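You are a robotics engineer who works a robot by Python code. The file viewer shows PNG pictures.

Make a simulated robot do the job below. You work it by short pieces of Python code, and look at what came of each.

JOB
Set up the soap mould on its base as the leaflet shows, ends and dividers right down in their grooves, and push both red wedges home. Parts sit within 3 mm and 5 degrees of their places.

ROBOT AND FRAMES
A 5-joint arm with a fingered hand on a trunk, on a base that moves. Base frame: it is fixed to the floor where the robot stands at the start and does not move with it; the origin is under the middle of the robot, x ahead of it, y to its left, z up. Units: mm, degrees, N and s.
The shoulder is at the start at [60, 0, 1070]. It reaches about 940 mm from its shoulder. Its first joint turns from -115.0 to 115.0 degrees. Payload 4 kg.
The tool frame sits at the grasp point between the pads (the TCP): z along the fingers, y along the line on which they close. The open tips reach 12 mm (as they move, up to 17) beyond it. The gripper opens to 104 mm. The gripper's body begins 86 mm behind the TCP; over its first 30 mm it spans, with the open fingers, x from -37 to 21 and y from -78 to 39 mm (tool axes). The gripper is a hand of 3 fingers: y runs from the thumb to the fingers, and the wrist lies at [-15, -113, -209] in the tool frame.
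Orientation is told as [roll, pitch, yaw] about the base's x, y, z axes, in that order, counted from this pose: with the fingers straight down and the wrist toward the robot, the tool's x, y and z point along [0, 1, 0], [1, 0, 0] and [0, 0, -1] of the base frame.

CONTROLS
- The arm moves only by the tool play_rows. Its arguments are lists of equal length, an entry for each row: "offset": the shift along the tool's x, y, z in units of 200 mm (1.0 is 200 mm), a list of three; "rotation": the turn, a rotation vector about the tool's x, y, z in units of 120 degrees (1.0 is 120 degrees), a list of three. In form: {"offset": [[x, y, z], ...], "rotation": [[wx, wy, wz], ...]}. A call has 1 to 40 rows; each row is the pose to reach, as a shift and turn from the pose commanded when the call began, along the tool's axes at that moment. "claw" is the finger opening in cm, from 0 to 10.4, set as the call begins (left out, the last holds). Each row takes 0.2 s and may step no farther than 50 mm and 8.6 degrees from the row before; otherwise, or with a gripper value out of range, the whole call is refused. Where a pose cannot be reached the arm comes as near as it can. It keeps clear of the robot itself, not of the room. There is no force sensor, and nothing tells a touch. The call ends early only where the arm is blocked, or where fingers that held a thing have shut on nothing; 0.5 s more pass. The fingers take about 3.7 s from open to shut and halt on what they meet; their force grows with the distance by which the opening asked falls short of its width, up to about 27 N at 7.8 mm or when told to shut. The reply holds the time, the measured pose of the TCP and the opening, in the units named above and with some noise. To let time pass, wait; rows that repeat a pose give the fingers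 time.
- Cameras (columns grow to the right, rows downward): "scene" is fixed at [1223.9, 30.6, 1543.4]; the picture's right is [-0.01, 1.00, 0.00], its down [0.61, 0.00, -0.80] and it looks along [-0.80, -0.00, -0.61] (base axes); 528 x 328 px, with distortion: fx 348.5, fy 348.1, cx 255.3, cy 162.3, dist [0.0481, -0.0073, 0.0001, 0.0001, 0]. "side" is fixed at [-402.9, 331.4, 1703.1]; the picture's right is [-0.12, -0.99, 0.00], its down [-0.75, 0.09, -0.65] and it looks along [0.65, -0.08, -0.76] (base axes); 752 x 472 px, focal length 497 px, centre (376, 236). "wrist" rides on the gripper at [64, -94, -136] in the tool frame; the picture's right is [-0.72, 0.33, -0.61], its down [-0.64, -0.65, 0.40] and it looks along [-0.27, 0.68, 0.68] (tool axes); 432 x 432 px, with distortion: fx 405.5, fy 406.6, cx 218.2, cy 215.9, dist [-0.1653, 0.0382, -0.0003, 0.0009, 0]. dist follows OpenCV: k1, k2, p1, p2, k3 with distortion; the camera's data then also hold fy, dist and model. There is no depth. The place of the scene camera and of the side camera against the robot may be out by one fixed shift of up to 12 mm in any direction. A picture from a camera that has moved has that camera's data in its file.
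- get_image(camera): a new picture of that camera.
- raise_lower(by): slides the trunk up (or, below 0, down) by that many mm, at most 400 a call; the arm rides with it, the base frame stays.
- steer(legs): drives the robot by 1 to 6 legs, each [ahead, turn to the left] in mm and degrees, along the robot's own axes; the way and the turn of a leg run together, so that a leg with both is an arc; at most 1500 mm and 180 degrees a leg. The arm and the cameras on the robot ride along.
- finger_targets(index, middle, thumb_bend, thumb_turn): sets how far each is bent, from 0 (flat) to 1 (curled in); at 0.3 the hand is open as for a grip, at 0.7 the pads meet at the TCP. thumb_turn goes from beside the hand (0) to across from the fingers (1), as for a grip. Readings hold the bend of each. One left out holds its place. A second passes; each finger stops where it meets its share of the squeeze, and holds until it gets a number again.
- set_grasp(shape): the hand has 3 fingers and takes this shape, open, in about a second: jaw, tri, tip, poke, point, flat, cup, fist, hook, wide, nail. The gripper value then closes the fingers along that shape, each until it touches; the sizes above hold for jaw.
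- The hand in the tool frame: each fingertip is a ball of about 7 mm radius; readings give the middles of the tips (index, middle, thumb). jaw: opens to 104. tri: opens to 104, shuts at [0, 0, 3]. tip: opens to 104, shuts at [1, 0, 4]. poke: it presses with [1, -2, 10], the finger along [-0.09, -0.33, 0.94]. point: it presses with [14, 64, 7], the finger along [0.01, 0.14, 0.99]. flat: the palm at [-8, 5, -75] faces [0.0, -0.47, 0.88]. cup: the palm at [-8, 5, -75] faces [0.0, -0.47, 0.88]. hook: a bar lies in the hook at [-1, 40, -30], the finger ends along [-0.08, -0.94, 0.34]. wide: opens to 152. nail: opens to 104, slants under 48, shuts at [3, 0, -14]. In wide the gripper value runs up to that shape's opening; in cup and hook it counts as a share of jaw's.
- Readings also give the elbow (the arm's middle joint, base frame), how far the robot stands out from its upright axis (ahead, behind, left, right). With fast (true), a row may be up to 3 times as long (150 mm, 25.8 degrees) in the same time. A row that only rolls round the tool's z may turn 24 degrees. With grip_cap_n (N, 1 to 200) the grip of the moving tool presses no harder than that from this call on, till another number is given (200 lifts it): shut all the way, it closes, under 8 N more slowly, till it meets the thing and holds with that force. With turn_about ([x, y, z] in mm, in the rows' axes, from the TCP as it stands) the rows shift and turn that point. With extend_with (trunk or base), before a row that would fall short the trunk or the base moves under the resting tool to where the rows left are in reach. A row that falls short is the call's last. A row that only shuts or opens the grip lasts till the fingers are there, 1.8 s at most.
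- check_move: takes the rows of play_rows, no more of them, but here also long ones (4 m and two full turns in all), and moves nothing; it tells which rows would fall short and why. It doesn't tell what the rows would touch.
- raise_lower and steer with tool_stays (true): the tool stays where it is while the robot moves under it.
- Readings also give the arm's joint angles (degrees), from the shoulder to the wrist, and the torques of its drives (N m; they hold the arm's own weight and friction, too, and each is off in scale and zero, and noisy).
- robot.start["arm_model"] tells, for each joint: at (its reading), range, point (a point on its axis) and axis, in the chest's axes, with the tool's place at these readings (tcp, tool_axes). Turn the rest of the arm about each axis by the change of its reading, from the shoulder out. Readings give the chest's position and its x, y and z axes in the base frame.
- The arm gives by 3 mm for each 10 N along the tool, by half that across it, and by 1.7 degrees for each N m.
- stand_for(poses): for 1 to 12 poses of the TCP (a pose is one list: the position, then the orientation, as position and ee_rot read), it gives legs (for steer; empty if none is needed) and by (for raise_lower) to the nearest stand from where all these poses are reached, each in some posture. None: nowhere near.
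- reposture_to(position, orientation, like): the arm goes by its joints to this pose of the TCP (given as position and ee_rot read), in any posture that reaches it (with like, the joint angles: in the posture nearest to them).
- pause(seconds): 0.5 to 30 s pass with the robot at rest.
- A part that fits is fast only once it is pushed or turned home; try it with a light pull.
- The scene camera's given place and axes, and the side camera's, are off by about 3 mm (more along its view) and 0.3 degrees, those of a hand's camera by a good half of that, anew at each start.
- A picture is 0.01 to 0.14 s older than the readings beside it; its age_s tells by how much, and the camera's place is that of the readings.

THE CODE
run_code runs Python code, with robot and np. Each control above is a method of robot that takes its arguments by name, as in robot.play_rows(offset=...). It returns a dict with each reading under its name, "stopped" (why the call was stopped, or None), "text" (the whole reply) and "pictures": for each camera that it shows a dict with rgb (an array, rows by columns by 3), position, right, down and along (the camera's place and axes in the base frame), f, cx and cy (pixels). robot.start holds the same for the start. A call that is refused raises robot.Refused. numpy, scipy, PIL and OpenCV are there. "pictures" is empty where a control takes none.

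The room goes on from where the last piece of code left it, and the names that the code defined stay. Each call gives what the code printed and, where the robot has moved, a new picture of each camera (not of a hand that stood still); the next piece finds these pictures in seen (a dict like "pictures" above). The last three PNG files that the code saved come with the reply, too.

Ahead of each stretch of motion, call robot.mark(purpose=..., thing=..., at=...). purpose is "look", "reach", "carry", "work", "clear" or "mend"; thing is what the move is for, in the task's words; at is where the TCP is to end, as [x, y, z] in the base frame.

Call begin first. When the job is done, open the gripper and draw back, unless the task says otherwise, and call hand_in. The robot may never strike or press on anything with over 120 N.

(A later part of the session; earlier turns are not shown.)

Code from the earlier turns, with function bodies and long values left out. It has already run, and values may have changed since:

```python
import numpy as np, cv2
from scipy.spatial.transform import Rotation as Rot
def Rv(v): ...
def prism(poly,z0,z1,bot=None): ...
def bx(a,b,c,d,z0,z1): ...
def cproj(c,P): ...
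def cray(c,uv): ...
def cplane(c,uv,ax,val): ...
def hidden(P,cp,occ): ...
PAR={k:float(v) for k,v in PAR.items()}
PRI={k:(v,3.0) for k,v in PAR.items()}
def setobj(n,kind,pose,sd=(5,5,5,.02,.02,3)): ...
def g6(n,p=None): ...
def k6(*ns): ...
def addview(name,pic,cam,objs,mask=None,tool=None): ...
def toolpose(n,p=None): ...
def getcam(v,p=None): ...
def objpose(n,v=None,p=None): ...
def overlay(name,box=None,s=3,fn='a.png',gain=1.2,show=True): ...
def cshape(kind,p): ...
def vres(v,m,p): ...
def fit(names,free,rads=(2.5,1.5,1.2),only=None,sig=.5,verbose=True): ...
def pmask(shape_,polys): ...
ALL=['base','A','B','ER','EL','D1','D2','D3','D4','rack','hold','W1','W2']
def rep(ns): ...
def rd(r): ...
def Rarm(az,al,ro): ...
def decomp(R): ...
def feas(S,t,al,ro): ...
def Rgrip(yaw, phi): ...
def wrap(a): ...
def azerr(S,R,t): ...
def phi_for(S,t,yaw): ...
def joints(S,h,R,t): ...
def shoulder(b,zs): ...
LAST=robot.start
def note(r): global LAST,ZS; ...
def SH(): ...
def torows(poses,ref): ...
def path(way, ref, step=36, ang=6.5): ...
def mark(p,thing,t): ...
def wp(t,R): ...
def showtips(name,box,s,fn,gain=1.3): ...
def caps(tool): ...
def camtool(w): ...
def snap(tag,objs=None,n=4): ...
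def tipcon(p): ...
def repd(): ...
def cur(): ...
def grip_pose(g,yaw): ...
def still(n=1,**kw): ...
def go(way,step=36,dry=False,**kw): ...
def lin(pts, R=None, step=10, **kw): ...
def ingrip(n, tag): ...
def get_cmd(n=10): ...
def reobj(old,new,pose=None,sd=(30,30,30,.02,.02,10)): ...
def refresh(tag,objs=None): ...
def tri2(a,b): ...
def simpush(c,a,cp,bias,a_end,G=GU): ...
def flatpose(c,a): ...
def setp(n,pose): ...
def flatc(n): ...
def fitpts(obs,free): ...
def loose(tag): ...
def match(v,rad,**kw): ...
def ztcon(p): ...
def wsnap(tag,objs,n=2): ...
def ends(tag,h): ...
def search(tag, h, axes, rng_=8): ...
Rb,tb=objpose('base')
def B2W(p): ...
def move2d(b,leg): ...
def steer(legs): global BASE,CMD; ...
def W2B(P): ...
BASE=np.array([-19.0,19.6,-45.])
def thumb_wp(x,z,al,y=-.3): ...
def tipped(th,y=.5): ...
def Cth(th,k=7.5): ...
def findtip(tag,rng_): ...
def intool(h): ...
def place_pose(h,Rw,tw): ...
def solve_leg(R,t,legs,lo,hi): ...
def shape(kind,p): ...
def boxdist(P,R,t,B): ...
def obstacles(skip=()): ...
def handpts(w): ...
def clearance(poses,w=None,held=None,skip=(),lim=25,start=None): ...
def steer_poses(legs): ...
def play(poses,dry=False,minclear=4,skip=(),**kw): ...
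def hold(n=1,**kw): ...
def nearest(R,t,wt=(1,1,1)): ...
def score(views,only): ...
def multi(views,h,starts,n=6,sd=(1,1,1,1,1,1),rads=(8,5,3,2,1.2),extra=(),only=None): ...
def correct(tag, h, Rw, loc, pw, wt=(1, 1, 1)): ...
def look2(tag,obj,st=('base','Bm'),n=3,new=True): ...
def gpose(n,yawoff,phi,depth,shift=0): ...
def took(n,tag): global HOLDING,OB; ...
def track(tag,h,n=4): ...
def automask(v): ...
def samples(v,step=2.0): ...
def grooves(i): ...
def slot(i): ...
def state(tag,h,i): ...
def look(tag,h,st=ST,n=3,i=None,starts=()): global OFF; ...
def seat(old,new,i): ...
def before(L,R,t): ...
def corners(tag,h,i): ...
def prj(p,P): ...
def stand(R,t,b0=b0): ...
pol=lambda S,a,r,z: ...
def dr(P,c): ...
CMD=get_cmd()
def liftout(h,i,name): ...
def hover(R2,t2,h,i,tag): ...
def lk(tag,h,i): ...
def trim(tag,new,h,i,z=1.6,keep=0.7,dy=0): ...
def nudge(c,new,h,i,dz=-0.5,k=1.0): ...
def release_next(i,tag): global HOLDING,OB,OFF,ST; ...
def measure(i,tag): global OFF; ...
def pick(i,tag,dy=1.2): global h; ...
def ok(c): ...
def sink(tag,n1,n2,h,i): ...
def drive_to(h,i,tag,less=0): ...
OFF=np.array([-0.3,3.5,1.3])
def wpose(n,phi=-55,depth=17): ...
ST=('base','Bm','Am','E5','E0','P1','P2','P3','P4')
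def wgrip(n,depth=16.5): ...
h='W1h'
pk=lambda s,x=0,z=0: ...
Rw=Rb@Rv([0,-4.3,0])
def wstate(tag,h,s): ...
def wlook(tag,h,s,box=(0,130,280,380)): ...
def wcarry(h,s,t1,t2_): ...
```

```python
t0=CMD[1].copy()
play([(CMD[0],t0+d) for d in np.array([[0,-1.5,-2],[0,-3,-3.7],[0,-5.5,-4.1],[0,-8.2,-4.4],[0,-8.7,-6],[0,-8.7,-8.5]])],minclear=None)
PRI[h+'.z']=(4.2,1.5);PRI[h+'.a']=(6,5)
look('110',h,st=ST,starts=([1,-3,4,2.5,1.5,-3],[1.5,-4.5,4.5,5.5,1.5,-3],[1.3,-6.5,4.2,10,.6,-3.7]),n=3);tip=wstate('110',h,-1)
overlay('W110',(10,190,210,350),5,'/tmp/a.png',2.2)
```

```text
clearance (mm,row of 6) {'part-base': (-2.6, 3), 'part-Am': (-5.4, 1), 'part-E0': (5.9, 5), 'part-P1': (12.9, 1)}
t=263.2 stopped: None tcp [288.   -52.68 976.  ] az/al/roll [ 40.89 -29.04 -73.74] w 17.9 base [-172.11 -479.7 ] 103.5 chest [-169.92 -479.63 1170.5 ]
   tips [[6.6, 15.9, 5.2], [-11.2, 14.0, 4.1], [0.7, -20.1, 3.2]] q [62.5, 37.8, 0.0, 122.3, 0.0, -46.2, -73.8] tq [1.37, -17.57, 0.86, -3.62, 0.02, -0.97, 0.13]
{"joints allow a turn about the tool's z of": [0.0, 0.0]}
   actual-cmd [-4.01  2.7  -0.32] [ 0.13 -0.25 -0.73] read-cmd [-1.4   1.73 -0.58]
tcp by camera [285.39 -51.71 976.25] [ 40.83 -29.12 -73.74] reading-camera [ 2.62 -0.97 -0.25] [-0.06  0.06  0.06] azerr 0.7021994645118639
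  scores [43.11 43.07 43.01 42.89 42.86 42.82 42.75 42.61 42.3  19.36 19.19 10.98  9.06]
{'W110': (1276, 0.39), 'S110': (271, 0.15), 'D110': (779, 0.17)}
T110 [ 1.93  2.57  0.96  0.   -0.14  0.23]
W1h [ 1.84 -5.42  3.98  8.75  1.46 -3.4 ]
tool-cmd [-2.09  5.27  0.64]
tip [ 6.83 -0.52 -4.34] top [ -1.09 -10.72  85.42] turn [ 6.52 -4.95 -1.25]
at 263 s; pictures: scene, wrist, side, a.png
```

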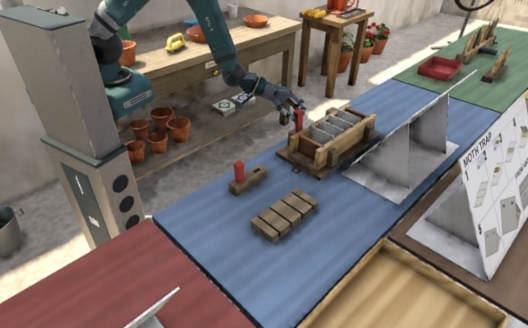

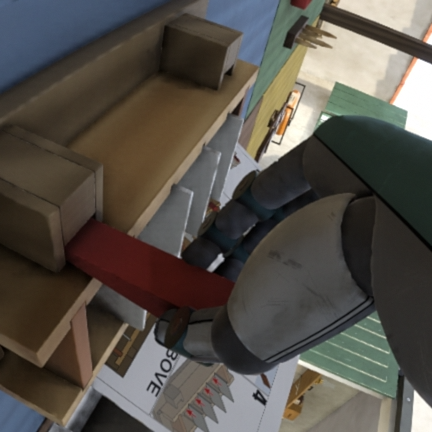

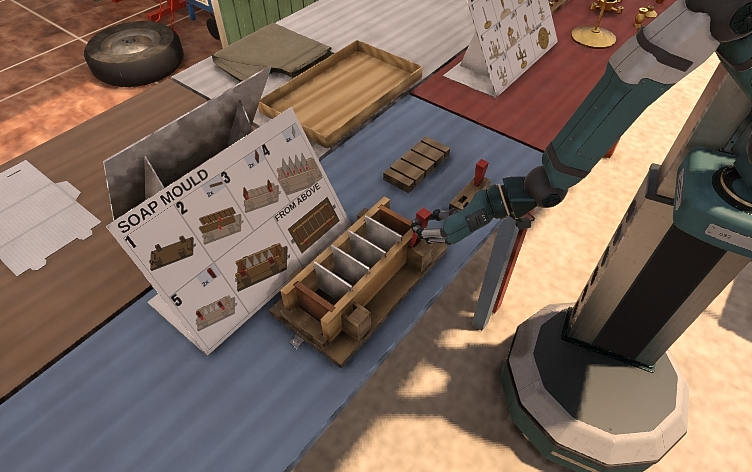

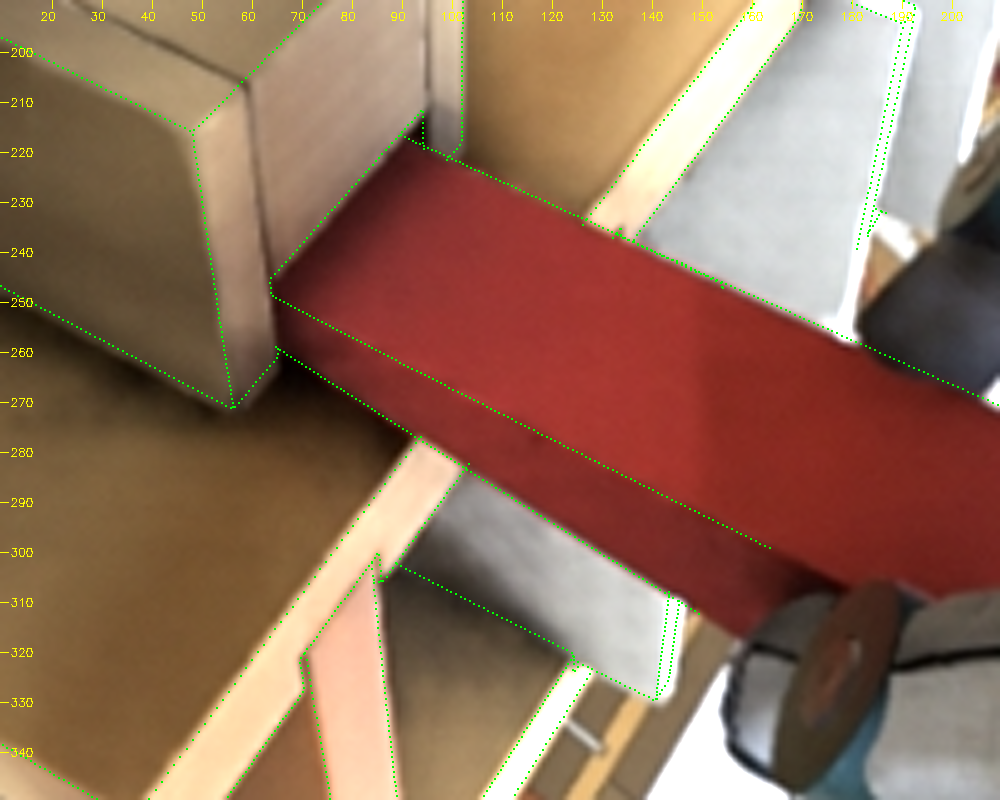

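```python
def wsink(tag,h,s,ztop=44):
    Wh=PAR['Wh'];tip=wstate(tag,h,s);poses=[]
    Ra,ta=correct(tag,h,Rw,[0,0,-Wh+14],pk(s,7.2,0),wt=(2,.7,1))
    Rb_,tb=correct(tag,h,Rw,[0,0,-ztop],pk(s,7.4,0),wt=(2,.7,1))
    d=Rot.from_matrix(Ra@CMD[0].T).as_rotvec();n=max(2,int(np.linalg.norm(ta-CMD[1])/5)+1)
    poses=[(Rot.from_rotvec(d*k/n).as_matrix()@CMD[0],CMD[1]+(ta-CMD[1])*k/n) for k in range(1,n+1)]
    poses+=[(Ra,ta+(tb-ta)*k) for k in (.25,.5,.75,.9,1)]
    clearance([(a,b+OFF) for a,b in poses],skip=(h[:-1],));play(poses,minclear=None)
wsink('110',h,-1)
look('111',h,st=ST,starts=([1,-3,4,2.5,1.5,-3],[1.5,-4.5,4.5,5.5,1.5,-3]),n=2);tip=wstate('111',h,-1)
overlay('W111',None,2,'/tmp/a.png',1.6);overlay('D111',(380,190,470,290),9,'/tmp/b.png',1.3)
```

```text
tip [ 6.83 -0.52 -4.34] top [ -1.09 -10.72  85.42] turn [ 6.52 -4.95 -1.25]
   azerr 1.669987306279154
   residual turn [0.1  0.7  0.76] shift [ 3.05  8.03 -8.75]
   azerr 1.4231778964550585
   residual turn [0.08 0.58 0.68] shift [  5.25   8.11 -41.37]
clearance (mm,row of 8) {'hand-base': (6.0, 8), 'hand-Am': (5.3, 8), 'hand-E0': (15.9, 8), 'hand-P1': (9.3, 8)}
clearance (mm,row of 8) {'hand-base': (5.4, 8), 'hand-Am': (3.3, 8), 'hand-E0': (12.6, 8), 'hand-P1': (8.9, 8), 'part-base': (-2.9, 8), 'part-Am': (-7.9, 8), 'part-E0': (4.5, 8), 'part-P1': (16.8, 8), 'part-table': (25.0, 8)}
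t=265.5 stopped: None tcp [293.1 -46.6 936.3] az/al/roll [ 41.04 -23.66 -78.38] w 18.4 base [-172.11 -479.7 ] 103.5 chest [-170.06 -479.63 1170.5 ]
   tips [[6.6, 15.9, 5.2], [-11.2, 14.0, 4.1], [0.2, -18.8, 3.0]] q [62.2, 43.2, 0.0, 117.4, 0.0, -41.2, -78.3] tq [2.38, -18.12, 1.44, -4.09, -0.01, -1.04, 0.06]
{"joints allow a turn about the tool's z of": [0.0, 0.0]}
   actual-cmd [-2.21  1.04 -0.34] [ 0.08 -0.12 -0.24] read-cmd [-1.55 -0.3   1.09]
tcp by camera [292.44 -45.26 934.87] [ 41.14 -23.71 -78.11] reading-camera [ 0.65 -1.34  1.43] [-0.21 -0.12  0.03] azerr 0.4895118261753453
  scores [6.43 6.35 6.34 6.29 6.17 5.63 5.51]
{'W111': (1222, 0.39), 'S111': (255, 0.16), 'D111': (729, 0.2)}
T111 [ 0.21  3.28  0.87 -0.04 -0.13  0.15]
W1h [ 0.79 -5.54  4.4   7.63  0.61 -0.03]
tool-cmd [-2.    4.32  0.54]
tip [ 10.32  -2.72 -45.74] top [ 3.86 -1.1  44.69] turn [-1.19 -4.05  4.5 ]
at 265 s; pictures: scene, wrist, side, a.png, b.png
```

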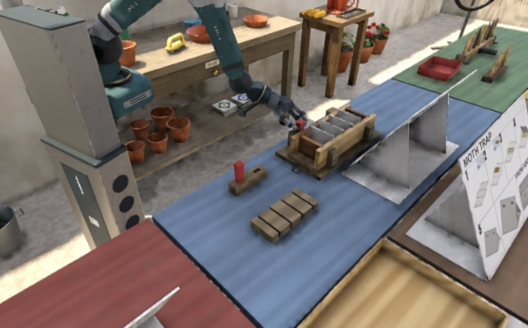

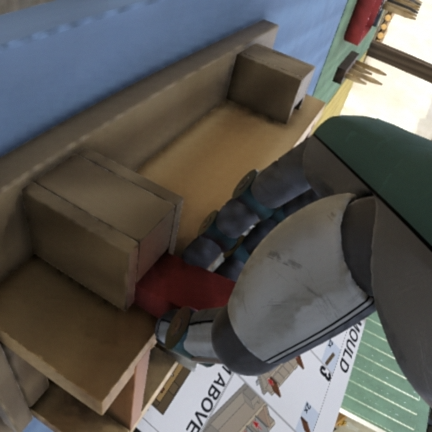

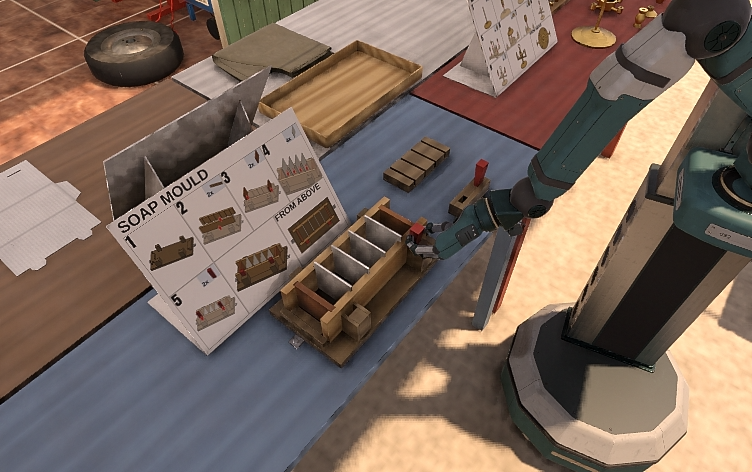

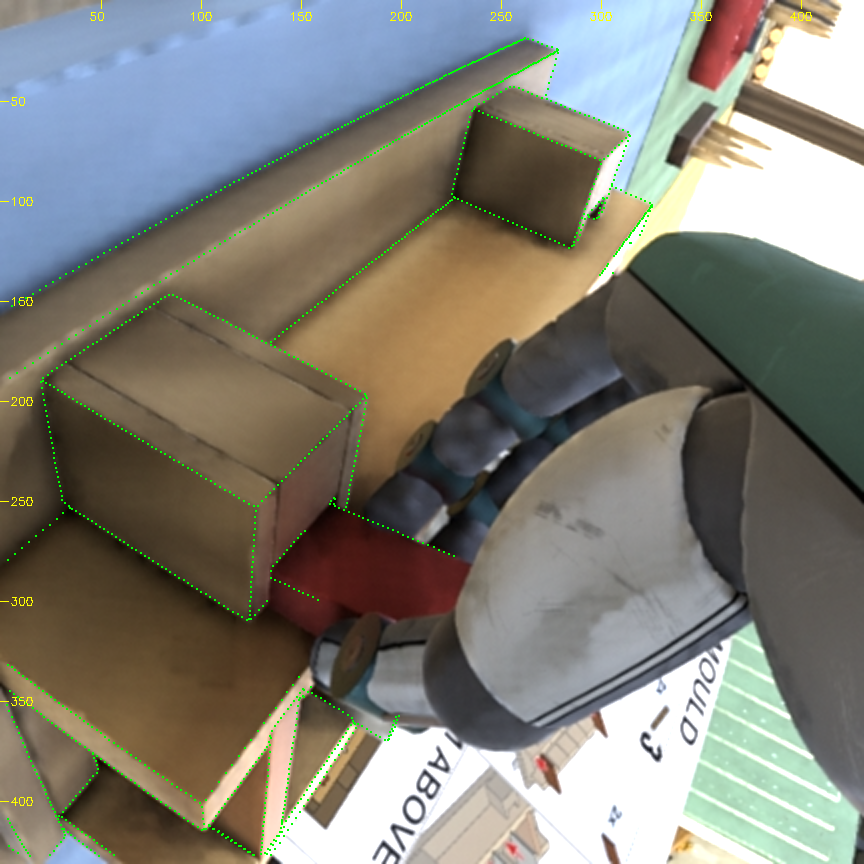

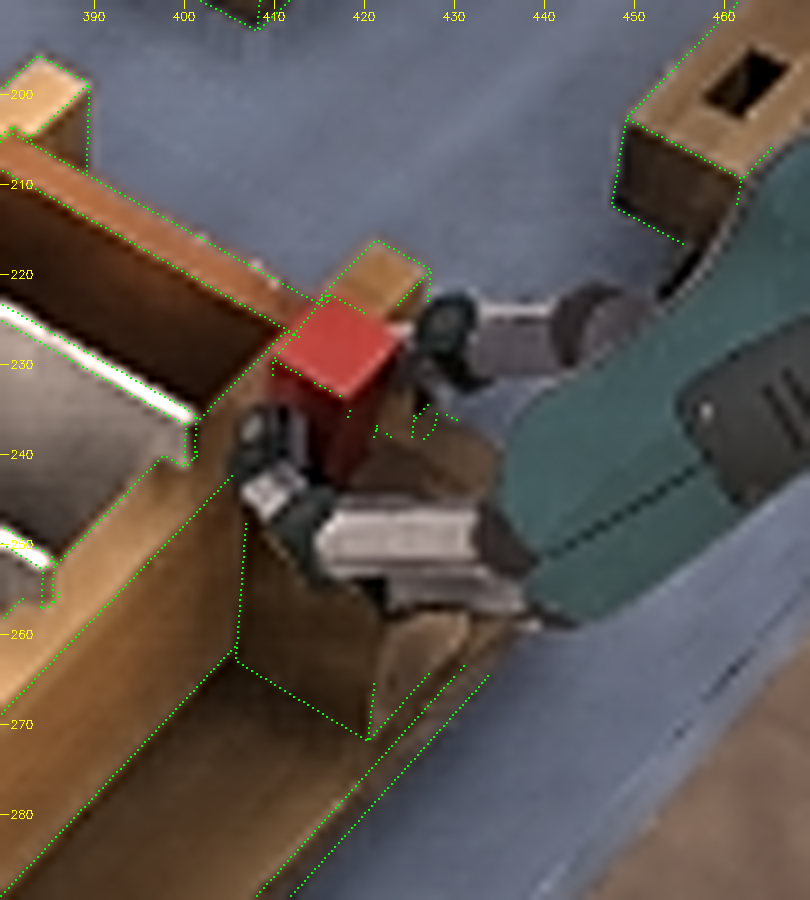

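```python
lin([CMD[1]+[0.2,0,-3]],minclear=None)
reobj('W1','V1',[*pk(-1,4,42),0,-4.3,-0.2],(2,1,8,1,1.5,1.5));HOLDING=None;OB=ALL;OFF=np.array([-1.,3.5,1.])
R,t,g=wpose('W2');t=t-OFF
L=solve_leg(R,t,lambda d:[[d,0]],-800,0);R1,t1=before(L,R,t+[-22,-4,55]);print(t1)
t0=CMD[1];poses=[(CMD[0],t0+d) for d in np.array([[-3,0,7],[-12,0,20]])]
poses+=path([wp(t0+[-35,-6,38],R1),wp(t1,R1)],poses[-1],30)
cl=clearance([(a,b+OFF) for a,b in poses],w=36,start=(CMD[0],t0+OFF));assert all(v[0]>1 for v in cl.values())
mark('clear','first red wedge',t1);hold(claw=3.5);play(poses,minclear=None)
look('112',None,st=ST);fit([k+'112' for k in 'WSD'],k6('V1'),rads=(6,4,2,1.2),only=['V1']);rep(['V1']);print((g6('V1')[:3]-pk(-1))@Rb);overlay('W112',None,2,'/tmp/b.png',1.4)
cl=clearance(steer_poses(L),lim=40);assert all(v[0]>10 for v in cl.values())
print('line distance',np.cross([np.cos(np.radians(BASE[2])),np.sin(np.radians(BASE[2])),0],[228-BASE[0],-640-BASE[1],0])[2])
mark('reach','second red wedge',t);steer(L)
look('113',None,st=ST+('hold','W2','rack'));fit(['W113','D112','S112'],k6('W2'),rads=(3,2,1.2),only=['W2']);rep(['W2']);overlay('W113',None,2,'/tmp/a.png',1.2)
```

```text
clearance (mm,row of 1) {'hand-base': (2.3, 1), 'hand-Am': (1.3, 1), 'hand-E0': (11.4, 1), 'hand-P1': (8.6, 1), 'part-base': (-2.0, 1), 'part-Am': (-7.8, 1), 'part-E0': (3.0, 1), 'part-P1': (18.1, 1), 'part-table': (22.0, 1)}
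t=266.1 stopped: None tcp [294.72 -45.82 934.1 ] az/al/roll [ 41.17 -23.8  -78.36] w 18.6 base [-172.11 -479.7 ] 103.5 chest [-170.48 -479.63 1170.7 ]
   tips [[6.6, 15.9, 5.2], [-11.5, 13.0, 3.8], [-0.2, -20.3, 3.1]] q [62.2, 43.7, 0.0, 117.1, 0.0, -41.5, -78.3] tq [3.15, -16.51, 1.4, -3.91, 0.0, -0.62, 0.05]
{"joints allow a turn about the tool's z of": [0.0, 0.0]}
   actual-cmd [-2.    2.02 -1.27] [ 0.02 -0.27 -0.15] read-cmd [-0.13  0.47  1.89]
legs [[-257.6625252307791, 0]] base [-110.2  -733.17  103.34] joints [ 61.    42.55 127.53 -52.82 -67.15 374.01]
[220.13 -76.32 975.36]
clearance (mm,row of 8) {'hand-base': (6.6, 1), 'hand-Am': (6.1, 1), 'hand-E0': (15.4, 1), 'hand-P1': (9.9, 1), 'hand-V1': (4.1, 1)}
t=267.0 stopped: None tcp [295.15 -47.09 931.3 ] az/al/roll [ 41.02 -23.52 -78.41] w 34.3 base [-172.11 -479.84] 103.5 chest [-169.85 -479.56 1170.6 ]
   tips [[5.4, 24.6, 3.9], [-11.6, 24.9, 3.8], [0.2, -25.9, 3.2]] q [62.3, 43.8, 0.0, 117.1, 0.0, -41.4, -78.4] tq [0.48, -18.39, 1.21, -3.32, -0.03, -0.91, 0.11]
{"joints allow a turn about the tool's z of": [0.0, 0.0]}
   actual-cmd [-2.75  0.9  -0.71] [ 0.04 -0.16 -0.32] read-cmd [ 0.3  -0.8  -0.91]
clearance (mm,row of 8) {'hand-base': (4.7, 1), 'hand-Am': (4.9, 1), 'hand-E0': (14.0, 1), 'hand-P1': (8.8, 1), 'hand-V1': (1.7, 1)}
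t=269.1 stopped: None tcp [219.77 -77.07 974.4 ] az/al/roll [ 43.51 -25.74 -67.15] w 34.2 base [-172.11 -479.7 ] 103.5 chest [-169.85 -479.56 1170.6 ]
   tips [[5.4, 24.6, 3.9], [-9.5, 23.9, 4.1], [0.2, -25.9, 3.2]] q [59.9, 31.4, 0.0, 133.9, 0.0, -48.0, -67.2] tq [1.03, -15.04, 1.6, -3.35, -0.06, -0.92, 0.15]
{"joints allow a turn about the tool's z of": [0.0, 0.0]}
   actual-cmd [-0.38  1.82 -0.31] [ 0.   -0.02 -0.38] read-cmd [-0.36 -0.75 -0.96]
tcp by camera [219.75 -74.51 975.05] [ 43.23 -25.75 -67.16] reading-camera [ 0.02 -2.57 -0.65] [-0.    0.02  0.27] azerr 0.8719615920573744
{'W112': (1143, 0.32), 'S112': (258, 0.16), 'D112': (785, 0.16)}
T112 [-0.48  1.81  0.17  0.08 -0.1   0.14]
tool-cmd [-0.85  3.63 -0.14]
{'W112': (57, 0.1), 'S112': (4, 0.14), 'D112': (11, 0.08)}
V1 [296.   -45.17 955.15  -0.09  -4.22   0.16]
[ 3.87 -1.09 42.45]
base centre to nearest table leg 351 end tcp [ 279.56 -327.04  975.36]
clearance (mm,row of 7) {'hand-W2': (27.1, 7)}
line distance -350.57132584632376
t=271.0 stopped: None tcp [ 279.87 -323.01  974.7 ] az/al/roll [ 43.47 -25.67 -67.23] w 34.2 base [-112.22 -727.97] 103.5 chest [-110.45 -729.03 1170.2 ]
   tips [[5.4, 24.6, 3.9], [-9.5, 23.9, 4.1], [0.2, -25.9, 3.2]] q [59.9, 31.4, 0.0, 133.9, 0.0, -48.0, -67.2] tq [2.29, -15.2, 1.54, -3.05, 0.0, -0.92, 0.09]
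planned [-110.2  -733.17  103.34] by cmd [-110.73 -730.96   -0.76] 103.15326719075823 [-0.05  0.  ] by chest [-110.45 -729.03 1170.2 ] 103.33957401669765
azerr 0.11835237859941117
tcp by camera [ 278.01 -322.39  973.36] [ 43.28 -25.72 -67.14] reading-camera [ 1.86 -0.61  1.34] [-0.09 -0.01  0.23] azerr 0.7448228715749678
{'W113': (1310, 0.25), 'S113': (441, 0.16), 'D113': (987, 0.14)}
T113 [ 0.1   0.34  1.69  0.07 -0.05  0.12]
tool-cmd [-0.89  2.76  0.44]
{'W113': (187, 0.11), 'D112': (27, 0.16), 'S112': (17, 0.19)}
W2 [ 303.69 -321.15  937.94   -0.01    0.09   -0.18]
at 271 s; pictures: scene, wrist, side, b.png, a.png
```

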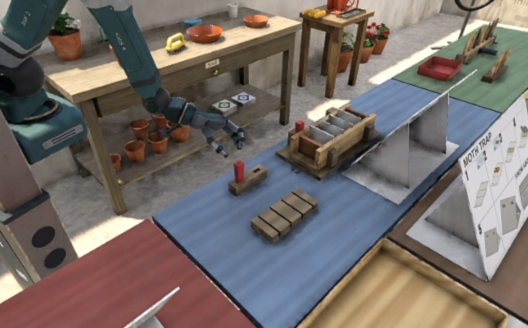

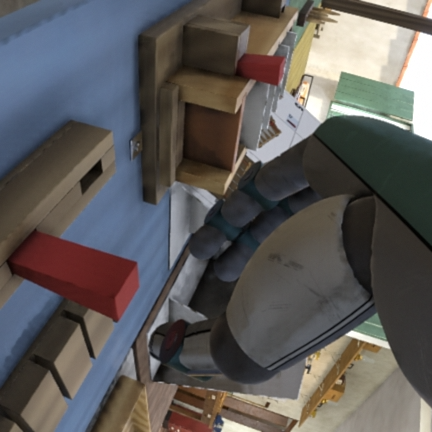

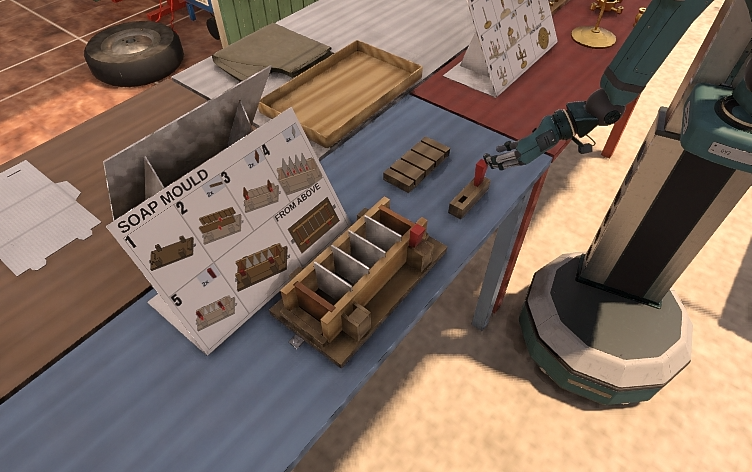

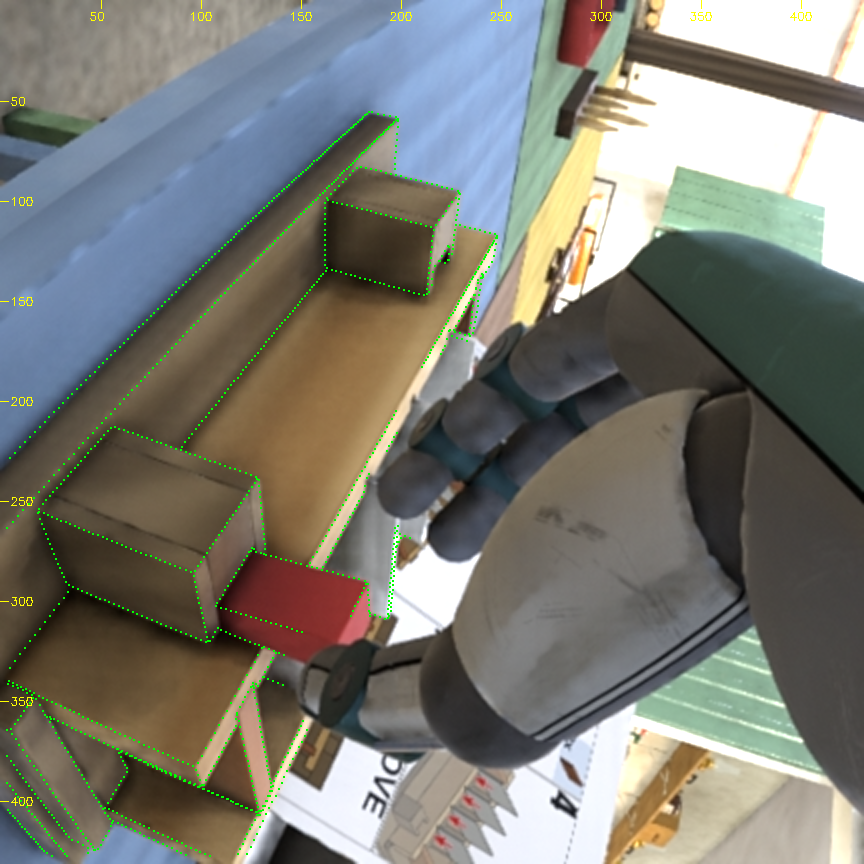

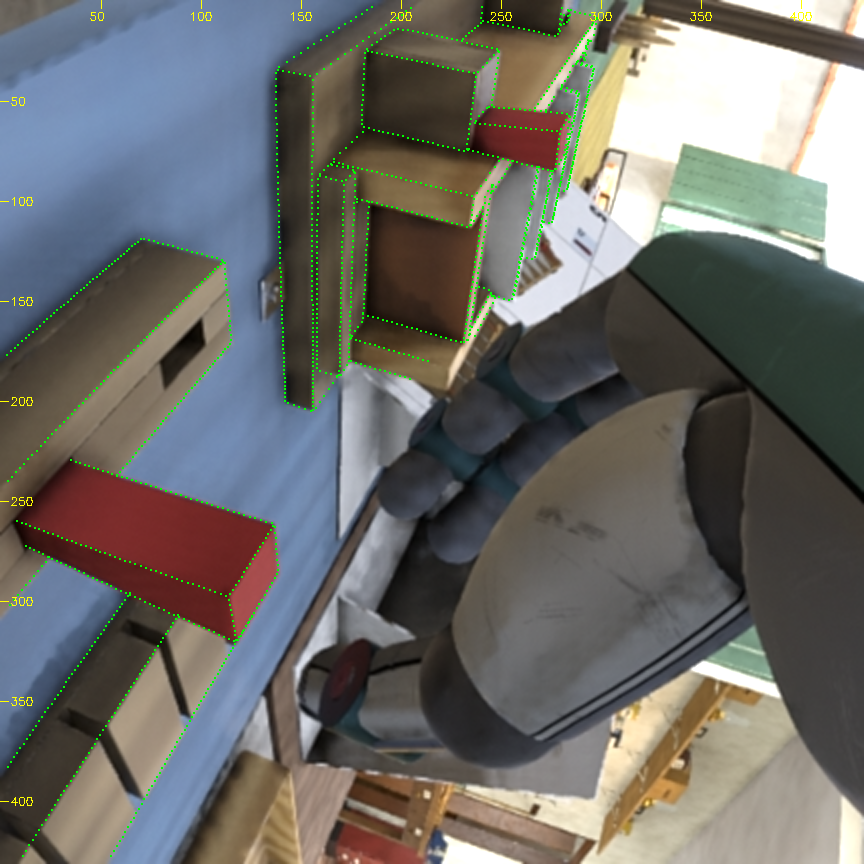

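```python
R,t=wgrip('W2',17.5);t=t+[0,1.3,0];mark('reach','second red wedge',t)
poses=path([wp(t+[-6,-1,38],R),wp(t+[0,-1,20],R)],CMD,16)+[(R,t+[0,-.5,9]),(R,t)]
cl=clearance([(a,b+OFF) for a,b in poses],w=35);assert all(v[0]>2 for v in cl.values())
play(poses,minclear=None)
hold(claw=0.0,grip_cap_n=8);took('W2','114');h='W2h'
assert 15<LAST['grip_width']<24 and abs(g6(h)).max()<6
mark('carry','second red wedge',pk(1,3,25))
t0=CMD[1];play([(CMD[0],t0+[0,0,z]) for z in (5,14,28,48,70,84,90)],minclear=None)
PRI[h+'.z']=(0,1);ST=('base','Bm','Am','E5','E0','P1','P2','P3','P4','V1')
look('115',h,st=ST+('hold','rack'),starts=([1,-2,0,3,1.5,-3],[1,-3,0,7,1,-3]));overlay('W115',None,2,'/tmp/a.png',1.4)
```

```text
phi -55.87804619428918 [ 300.54 -322.69  920.3 ]
clearance (mm,row of 7) {'hand-W2': (2.7, 7)}
clearance (mm,row of 7) {'hand-W2': (4.0, 4)}
t=272.8 stopped: None tcp [ 300.17 -322.37  922.2 ] az/al/roll [ 42.2  -26.26 -67.84] w 34.2 base [-112.22 -727.83] 103.5 chest [-109.81 -729.66 1170.2 ]
   tips [[5.4, 24.6, 3.9], [-9.5, 23.9, 4.1], [0.2, -25.9, 3.2]] q [61.2, 42.6, 0.0, 128.0, 0.0, -53.9, -67.9] tq [0.98, -17.35, 0.87, -2.59, 0.06, -1.04, 0.06]
{"joints allow a turn about the tool's z of": [0.0, 0.0]}
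   actual-cmd [-0.84  1.47  0.22] [-0.08  0.   -0.06] read-cmd [-0.37 -0.98  1.9 ]
t=274.0 stopped: None tcp [ 300.03 -322.65  922.4 ] az/al/roll [ 42.16 -26.19 -67.92] w 20.6 base [-112.22 -727.83] 103.5 chest [-109.81 -729.8  1170.1 ]
   tips [[5.7, 17.8, 4.0], [-10.7, 18.0, 3.7], [0.2, -17.3, 3.3]] q [61.2, 42.6, 0.0, 128.1, 0.0, -53.9, -67.9] tq [0.62, -16.71, 1.05, -2.05, -0.02, -0.9, 0.13]
{"joints allow a turn about the tool's z of": [0.0, 0.0]}
   actual-cmd [-0.92  1.26  0.36] [-0.1   0.02 -0.05] read-cmd [-0.51 -1.26  2.1 ]
   [29.74] [-0.92  1.9  -0.25 -0.27 -1.53 -2.41]
   [29.68] [-0.88  1.95 -0.22 -0.31 -1.51 -2.39]
   [29.61] [-0.94  1.88 -0.27 -0.28 -1.51 -2.44]
clearance (mm,row of 7) {'part-hold': (-15.6, 2), 'part-table': (10.9, 1)}
t=275.8 stopped: None tcp [ 298.89 -321.1  1010.3 ] az/al/roll [ 42.2  -26.26 -67.84] w 19.9 base [-112.22 -727.83] 103.5 chest [-109.88 -729.88 1170.1 ]
   tips [[5.7, 17.8, 4.0], [-10.7, 18.0, 3.7], [0.2, -17.3, 3.3]] q [61.1, 26.6, 0.0, 131.7, 0.0, -41.6, -67.9] tq [1.29, -14.75, 1.54, -3.79, 0.03, -1.08, 0.07]
{"joints allow a turn about the tool's z of": [0.0, 0.0]}
   actual-cmd [-2.73 -0.    0.1 ] [-0.01  0.06 -0.03] read-cmd [-1.64  0.3  -0.  ]
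tcp by camera [ 297.8 -321.4 1010.4] [ 42.12 -26.34 -67.78] reading-camera [ 1.09  0.3  -0.1 ] [-0.09  0.02  0.11] azerr 0.48218095986473486
  scores [65.06 58.32 57.93 57.78 57.51 57.28 57.25 54.57 49.   41.88]
{'W115': (1194, 0.22), 'S115': (454, 0.15), 'D115': (998, 0.15)}
T115 [ 0.42  2.12  0.63 -0.   -0.09  0.01]
W2h [ 0.07  2.27  0.07 -1.37  0.65 -1.33]
tool-cmd [-2.31  2.12  0.73]
at 276 s; pictures: scene, wrist, side, a.png
```

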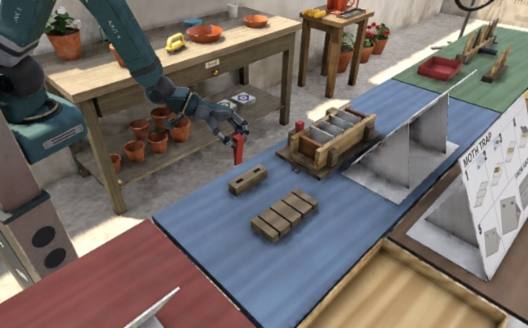

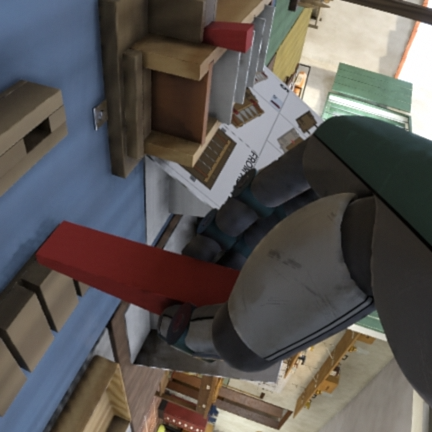

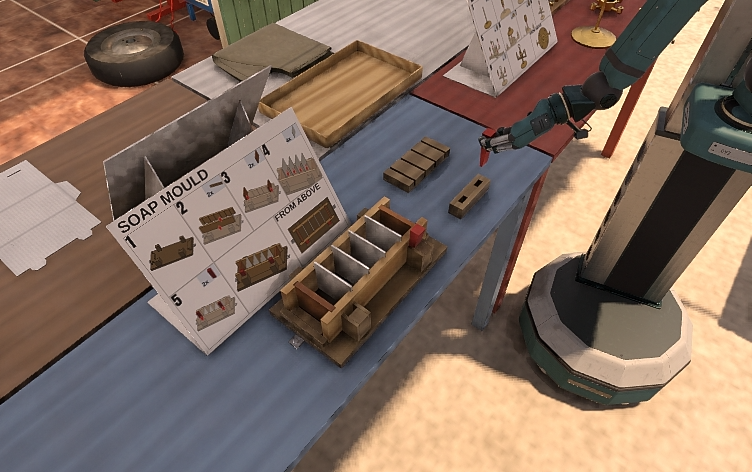

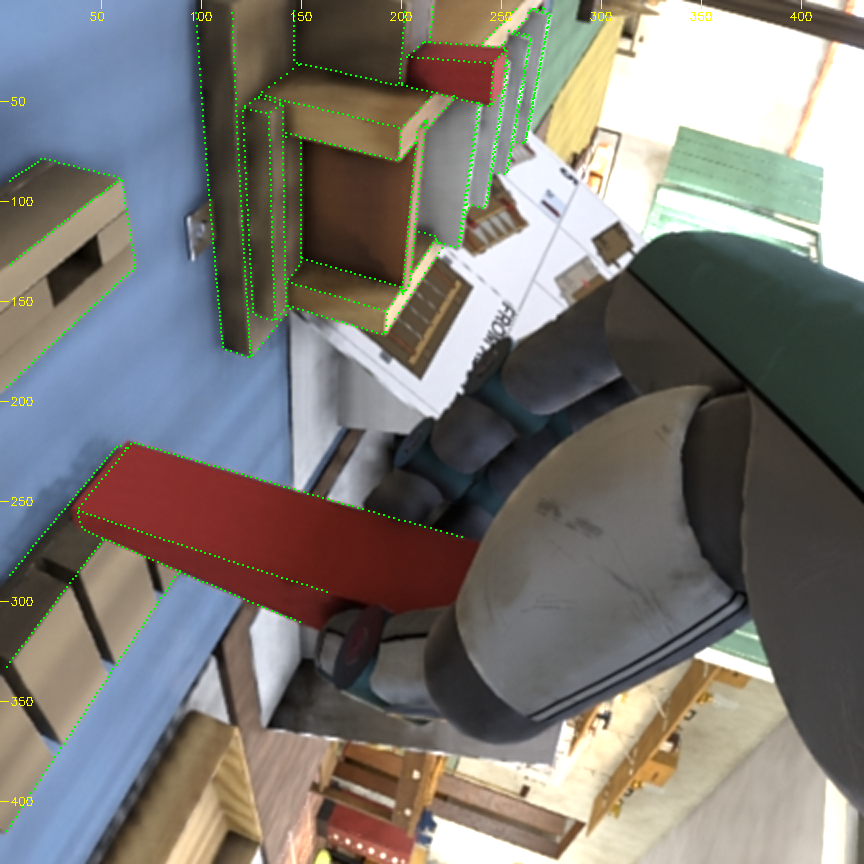

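```python
s=1;Rl=Rb@Rv([5,0,0])@Rv([0,-4.3,0])
Rp,tp=place_pose(h,Rw,pk(s,7,3)-Rw@[0,0,-PAR['Wh']]);tp=tp-OFF
L=solve_leg(Rp,tp,lambda d:[[d,0]],-100,800);cl=clearance(steer_poses(L),held=h,lim=40);assert all(v[0]>9 for v in cl.values())
steer(L)
WS=([0,2,0,-1.4,.6,-1.3],[0,1,0,2,1,-2],[0,0,0,5,1,-3])
look('116',h,st=ST,starts=WS);wstate('116',h,s);overlay('W116',None,2,'/tmp/b.png',1.4)
R2,t2=correct('116',h,Rl,[0,0,-PAR['Wh']],pk(s,6.5,5)+[0,2,0],wt=(2,.7,1))
poses=path([wp(t2+[-8,-3,13],R2)],CMD,28)+[(R2,t2+[-1.5,0,5]),(R2,t2)]
play(poses,minclear=None)
look('117',h,st=ST,starts=WS);tip=wstate('117',h,s);overlay('W117',(10,170,210,350),5,'/tmp/a.png',2.0);overlay('D117',(300,250,410,360),8,'/tmp/c.png',1.3)
```

```text
legs [[416.1864734459735, 0]] base [-206.47 -324.07  103.34] joints [ 61.05  42.73 108.78 -39.44 -70.52 464.95]
base centre to nearest table leg 351 end tcp [ 204.51   83.56 1010.3 ]
clearance (mm,row of 11) {'part-base': (25.8, 7), 'part-V1': (32.4, 7)}
t=278.2 stopped: None tcp [ 206.9    73.82 1010.8 ] az/al/roll [ 41.92 -26.13 -68.  ] w 20.3 base [-206.62 -332.76] 103.1 chest [-204.85 -331.   1170.  ]
   tips [[5.7, 17.8, 4.0], [-10.3, 16.5, 4.5], [2.5, -17.3, 3.7]] q [61.2, 26.7, 0.0, 131.7, 0.0, -41.6, -67.9] tq [0.98, -14.86, 1.27, -3.85, -0.06, -1.04, 0.08]
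planned [-206.47 -324.07  103.34] by cmd [-204.62 -333.55    0.25] 103.22891659115751 [-0.17  0.06] by chest [-204.85 -331.   1170.  ] 103.1822899236236
azerr -0.17492404577686216
tcp by camera [ 206.51   74.51 1008.79] [ 41.82 -26.25 -67.89] reading-camera [ 0.39 -0.69  2.01] [-0.16  0.02  0.16] azerr 0.3747208573813623
  scores [53.46 53.41 53.24 53.07 53.02 52.91 52.91 52.9  52.89 52.89 52.89 48.09 29.51]
{'W116': (1071, 0.25), 'S116': (278, 0.17), 'D116': (749, 0.15)}
T116 [ 0.17  1.7   1.9   0.1  -0.15  0.35]
W2h [ 0.23  1.9  -1.76  0.12  0.73 -2.98]
tool-cmd [-0.81  3.26  0.14]
tip [-82.83 -88.93  22.76] top [-81.7  -89.22 113.43] turn [ 0.17  0.72 -2.81]
   azerr -2.9851993539577393
   residual turn [-0.14 -1.08 -1.57] shift [ 81.6   84.63 -18.93]
clearance (mm,row of 8) {'part-base': (2.7, 8), 'part-Am': (-4.7, 8), 'part-E5': (12.0, 8), 'part-P4': (13.2, 8)}
t=280.8 stopped: None tcp [287.37 156.55 992.3 ] az/al/roll [ 42.87 -33.88 -68.86] w 19.5 base [-206.55 -332.84] 103.1 chest [-204.5  -333.05 1170.4 ]
   tips [[5.7, 17.8, 4.0], [-10.3, 16.5, 4.5], [-0.9, -18.9, 3.7]] q [60.4, 42.8, 0.0, 110.5, 0.0, -44.1, -68.8] tq [0.02, -19.59, 1.49, -4.56, 0.03, -1.16, 0.09]
{"joints allow a turn about the tool's z of": [0.0, 0.0]}
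   actual-cmd [-2.08  0.05 -0.28] [0.16 0.06 0.04] read-cmd [-1.72 -1.03  0.67]
tcp by camera [287.01 157.63 991.35] [ 42.74 -33.95 -68.75] reading-camera [ 0.36 -1.08  0.95] [-0.13 -0.02  0.16] azerr 0.03358249105241384
  scores [47.42 47.39 47.35 47.3  47.18 47.17 47.14 47.06 47.05 47.04 46.9  46.83 16.58]
{'W117': (880, 0.23), 'S117': (281, 0.17), 'D117': (598, 0.16)}
T117 [-0.12  2.77  1.15  0.17 -0.04  0.29]
W2h [ 0.69  2.12 -1.36 -0.95  0.68 -1.01]
tool-cmd [-2.19  2.81  0.87]
tip [5.46 0.38 5.89] top [-3.05 -5.73 95.97] turn [ 3.85 -5.4   0.33]
at 281 s; pictures: scene, wrist, side, b.png, a.png, c.png
```

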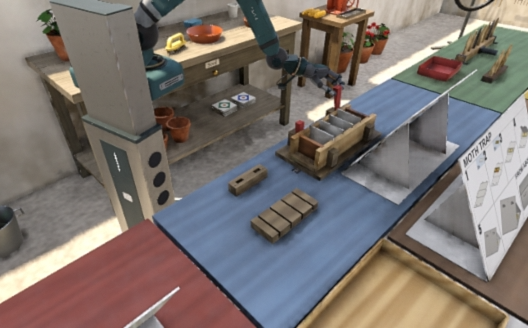

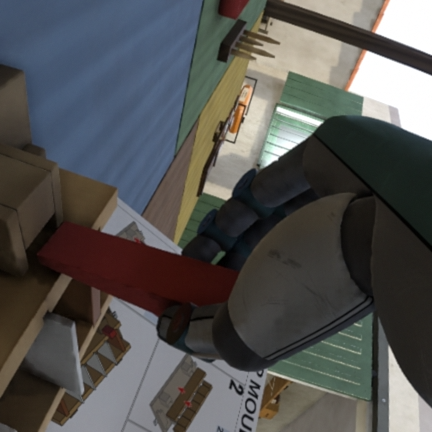

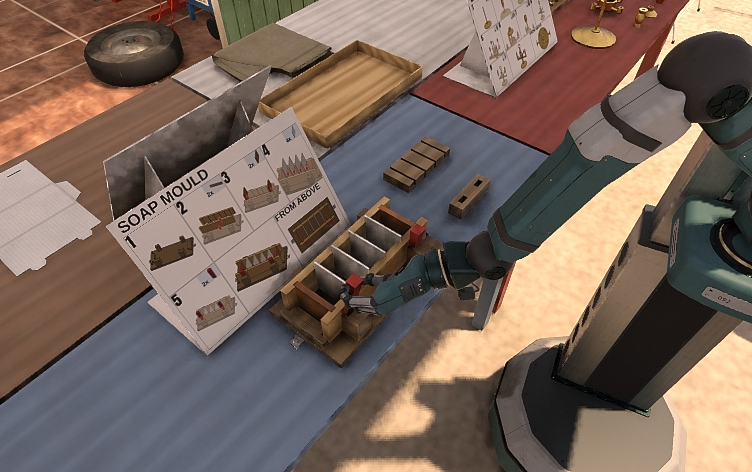

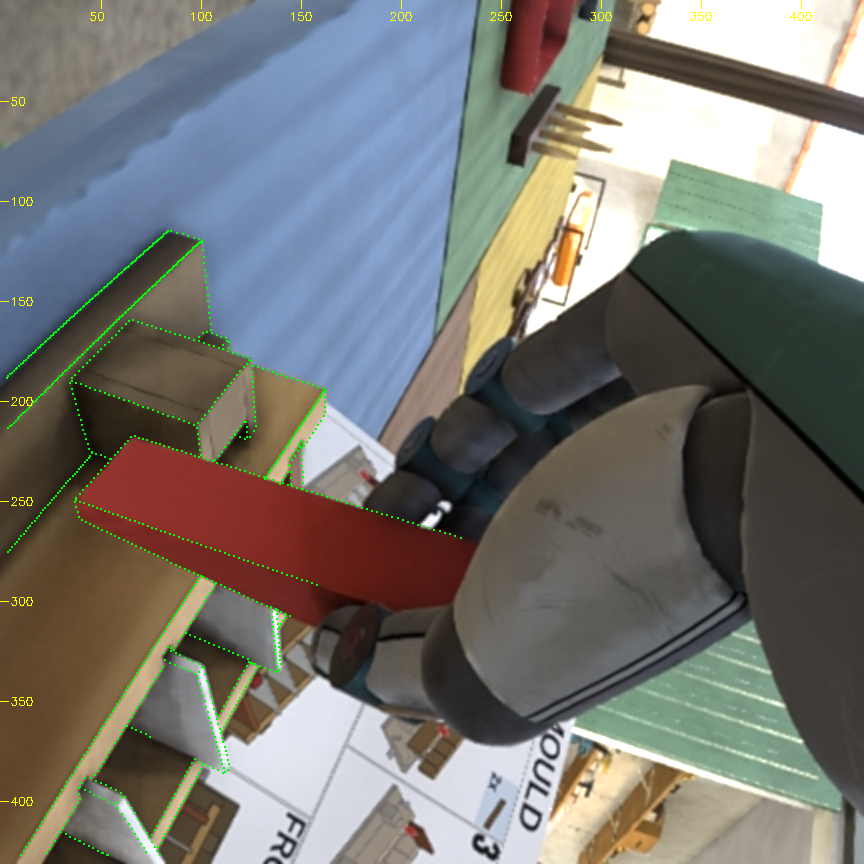

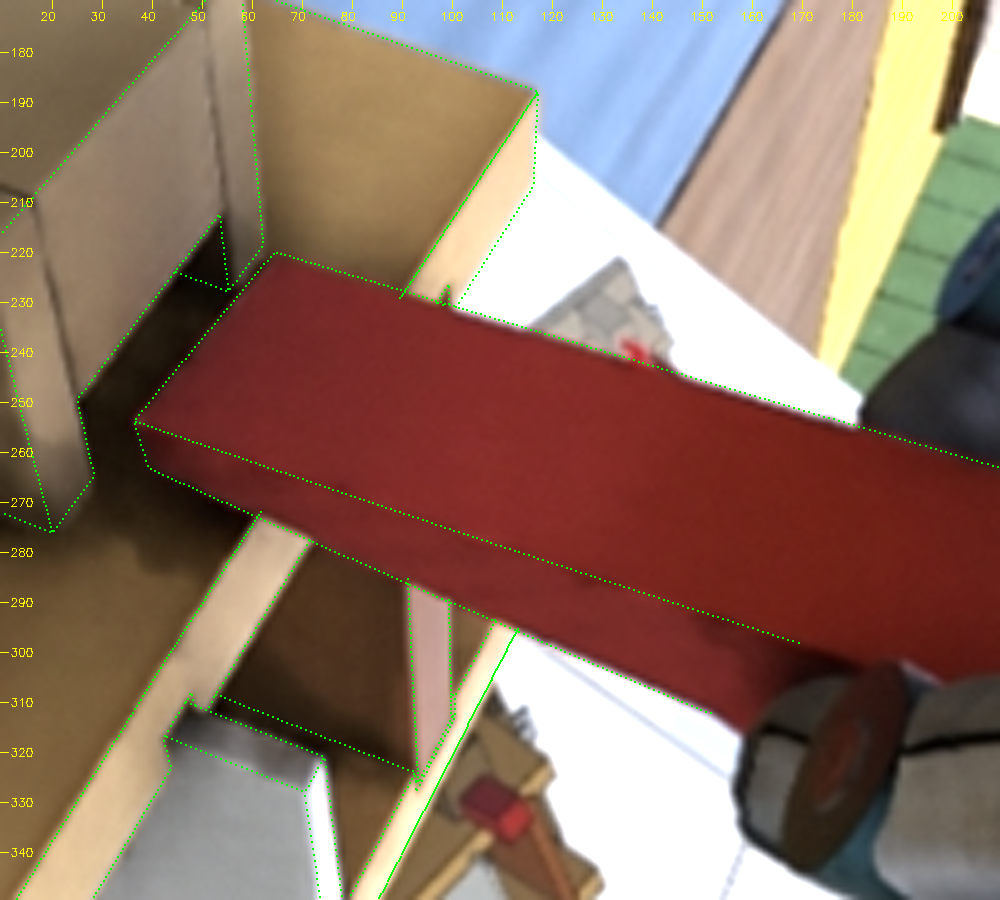

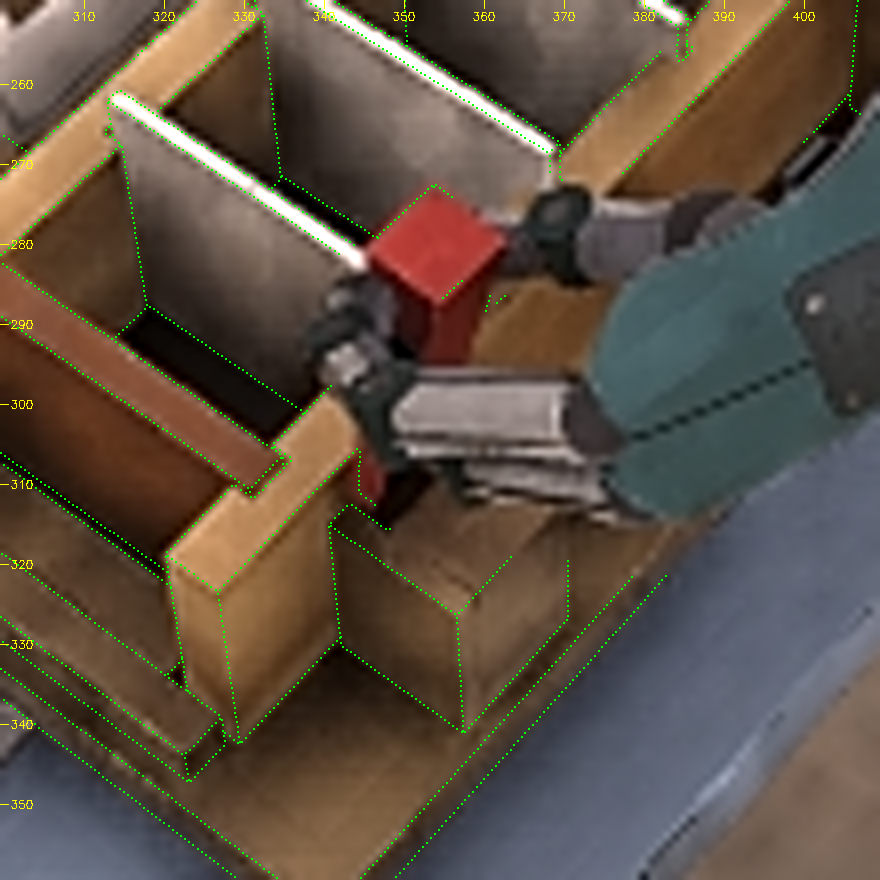

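```python
t0=CMD[1].copy()
play([(CMD[0],t0+d) for d in np.array([[0.5,0.3,-3],[0.8,0.6,-5.3],[1,-0.8,-5.8],[1,-2.2,-6.3],[1.2,-2.4,-8],[1.4,-2.4,-10]])],minclear=None)
PRI[h+'.z']=(-1,2)
look('118',h,st=ST,starts=WS+([0.7,2,3,-1,.7,-1],));tip=wstate('118',h,s);overlay('W118',(10,170,210,350),5,'/tmp/a.png',2.0)
```

```text
clearance (mm,row of 6) {'part-base': (-3.0, 4), 'part-Am': (-6.3, 6), 'part-E5': (11.9, 2), 'part-P4': (9.0, 6)}
t=282.4 stopped: None tcp [290.69 154.36 983.3 ] az/al/roll [ 42.53 -34.24 -68.92] w 19.4 base [-206.55 -332.84] 103.1 chest [-204.71 -333.26 1170.5 ]
   tips [[5.7, 17.8, 4.0], [-10.6, 17.0, 3.1], [-0.7, -17.2, 2.9]] q [60.6, 44.3, 0.0, 110.0, 0.0, -45.4, -68.8] tq [0.91, -17.27, 0.91, -3.19, 0.03, -0.4, 0.22]
{"joints allow a turn about the tool's z of": [0.0, 0.0]}
   actual-cmd [-1.61  0.6   0.92] [ 0.36 -0.19 -0.27] read-cmd [ 0.2  -0.82  1.67]
tcp by camera [288.88 155.78 982.55] [ 42.43 -34.27 -68.78] reading-camera [ 1.82 -1.42  0.75] [-0.12 -0.06  0.15] azerr 0.16626945269860016
  scores [38.1  37.97 37.89 37.89 37.87 37.82 37.77 37.72 37.71 37.55 37.2  36.18 35.88 34.22 20.46 17.11]
{'W118': (902, 0.25), 'S118': (271, 0.16), 'D118': (596, 0.16)}
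T118 [-0.01  2.96  0.86  0.03 -0.01  0.33]
W2h [ 1.37  0.9   0.93  2.73  0.62 -0.94]
tool-cmd [-1.62  3.55  1.78]
tip [ 8.2   3.14 -0.32] top [-0.69 -8.81 89.13] turn [ 7.57 -5.66  0.35]
at 282 s; pictures: scene, wrist, side, a.png
```

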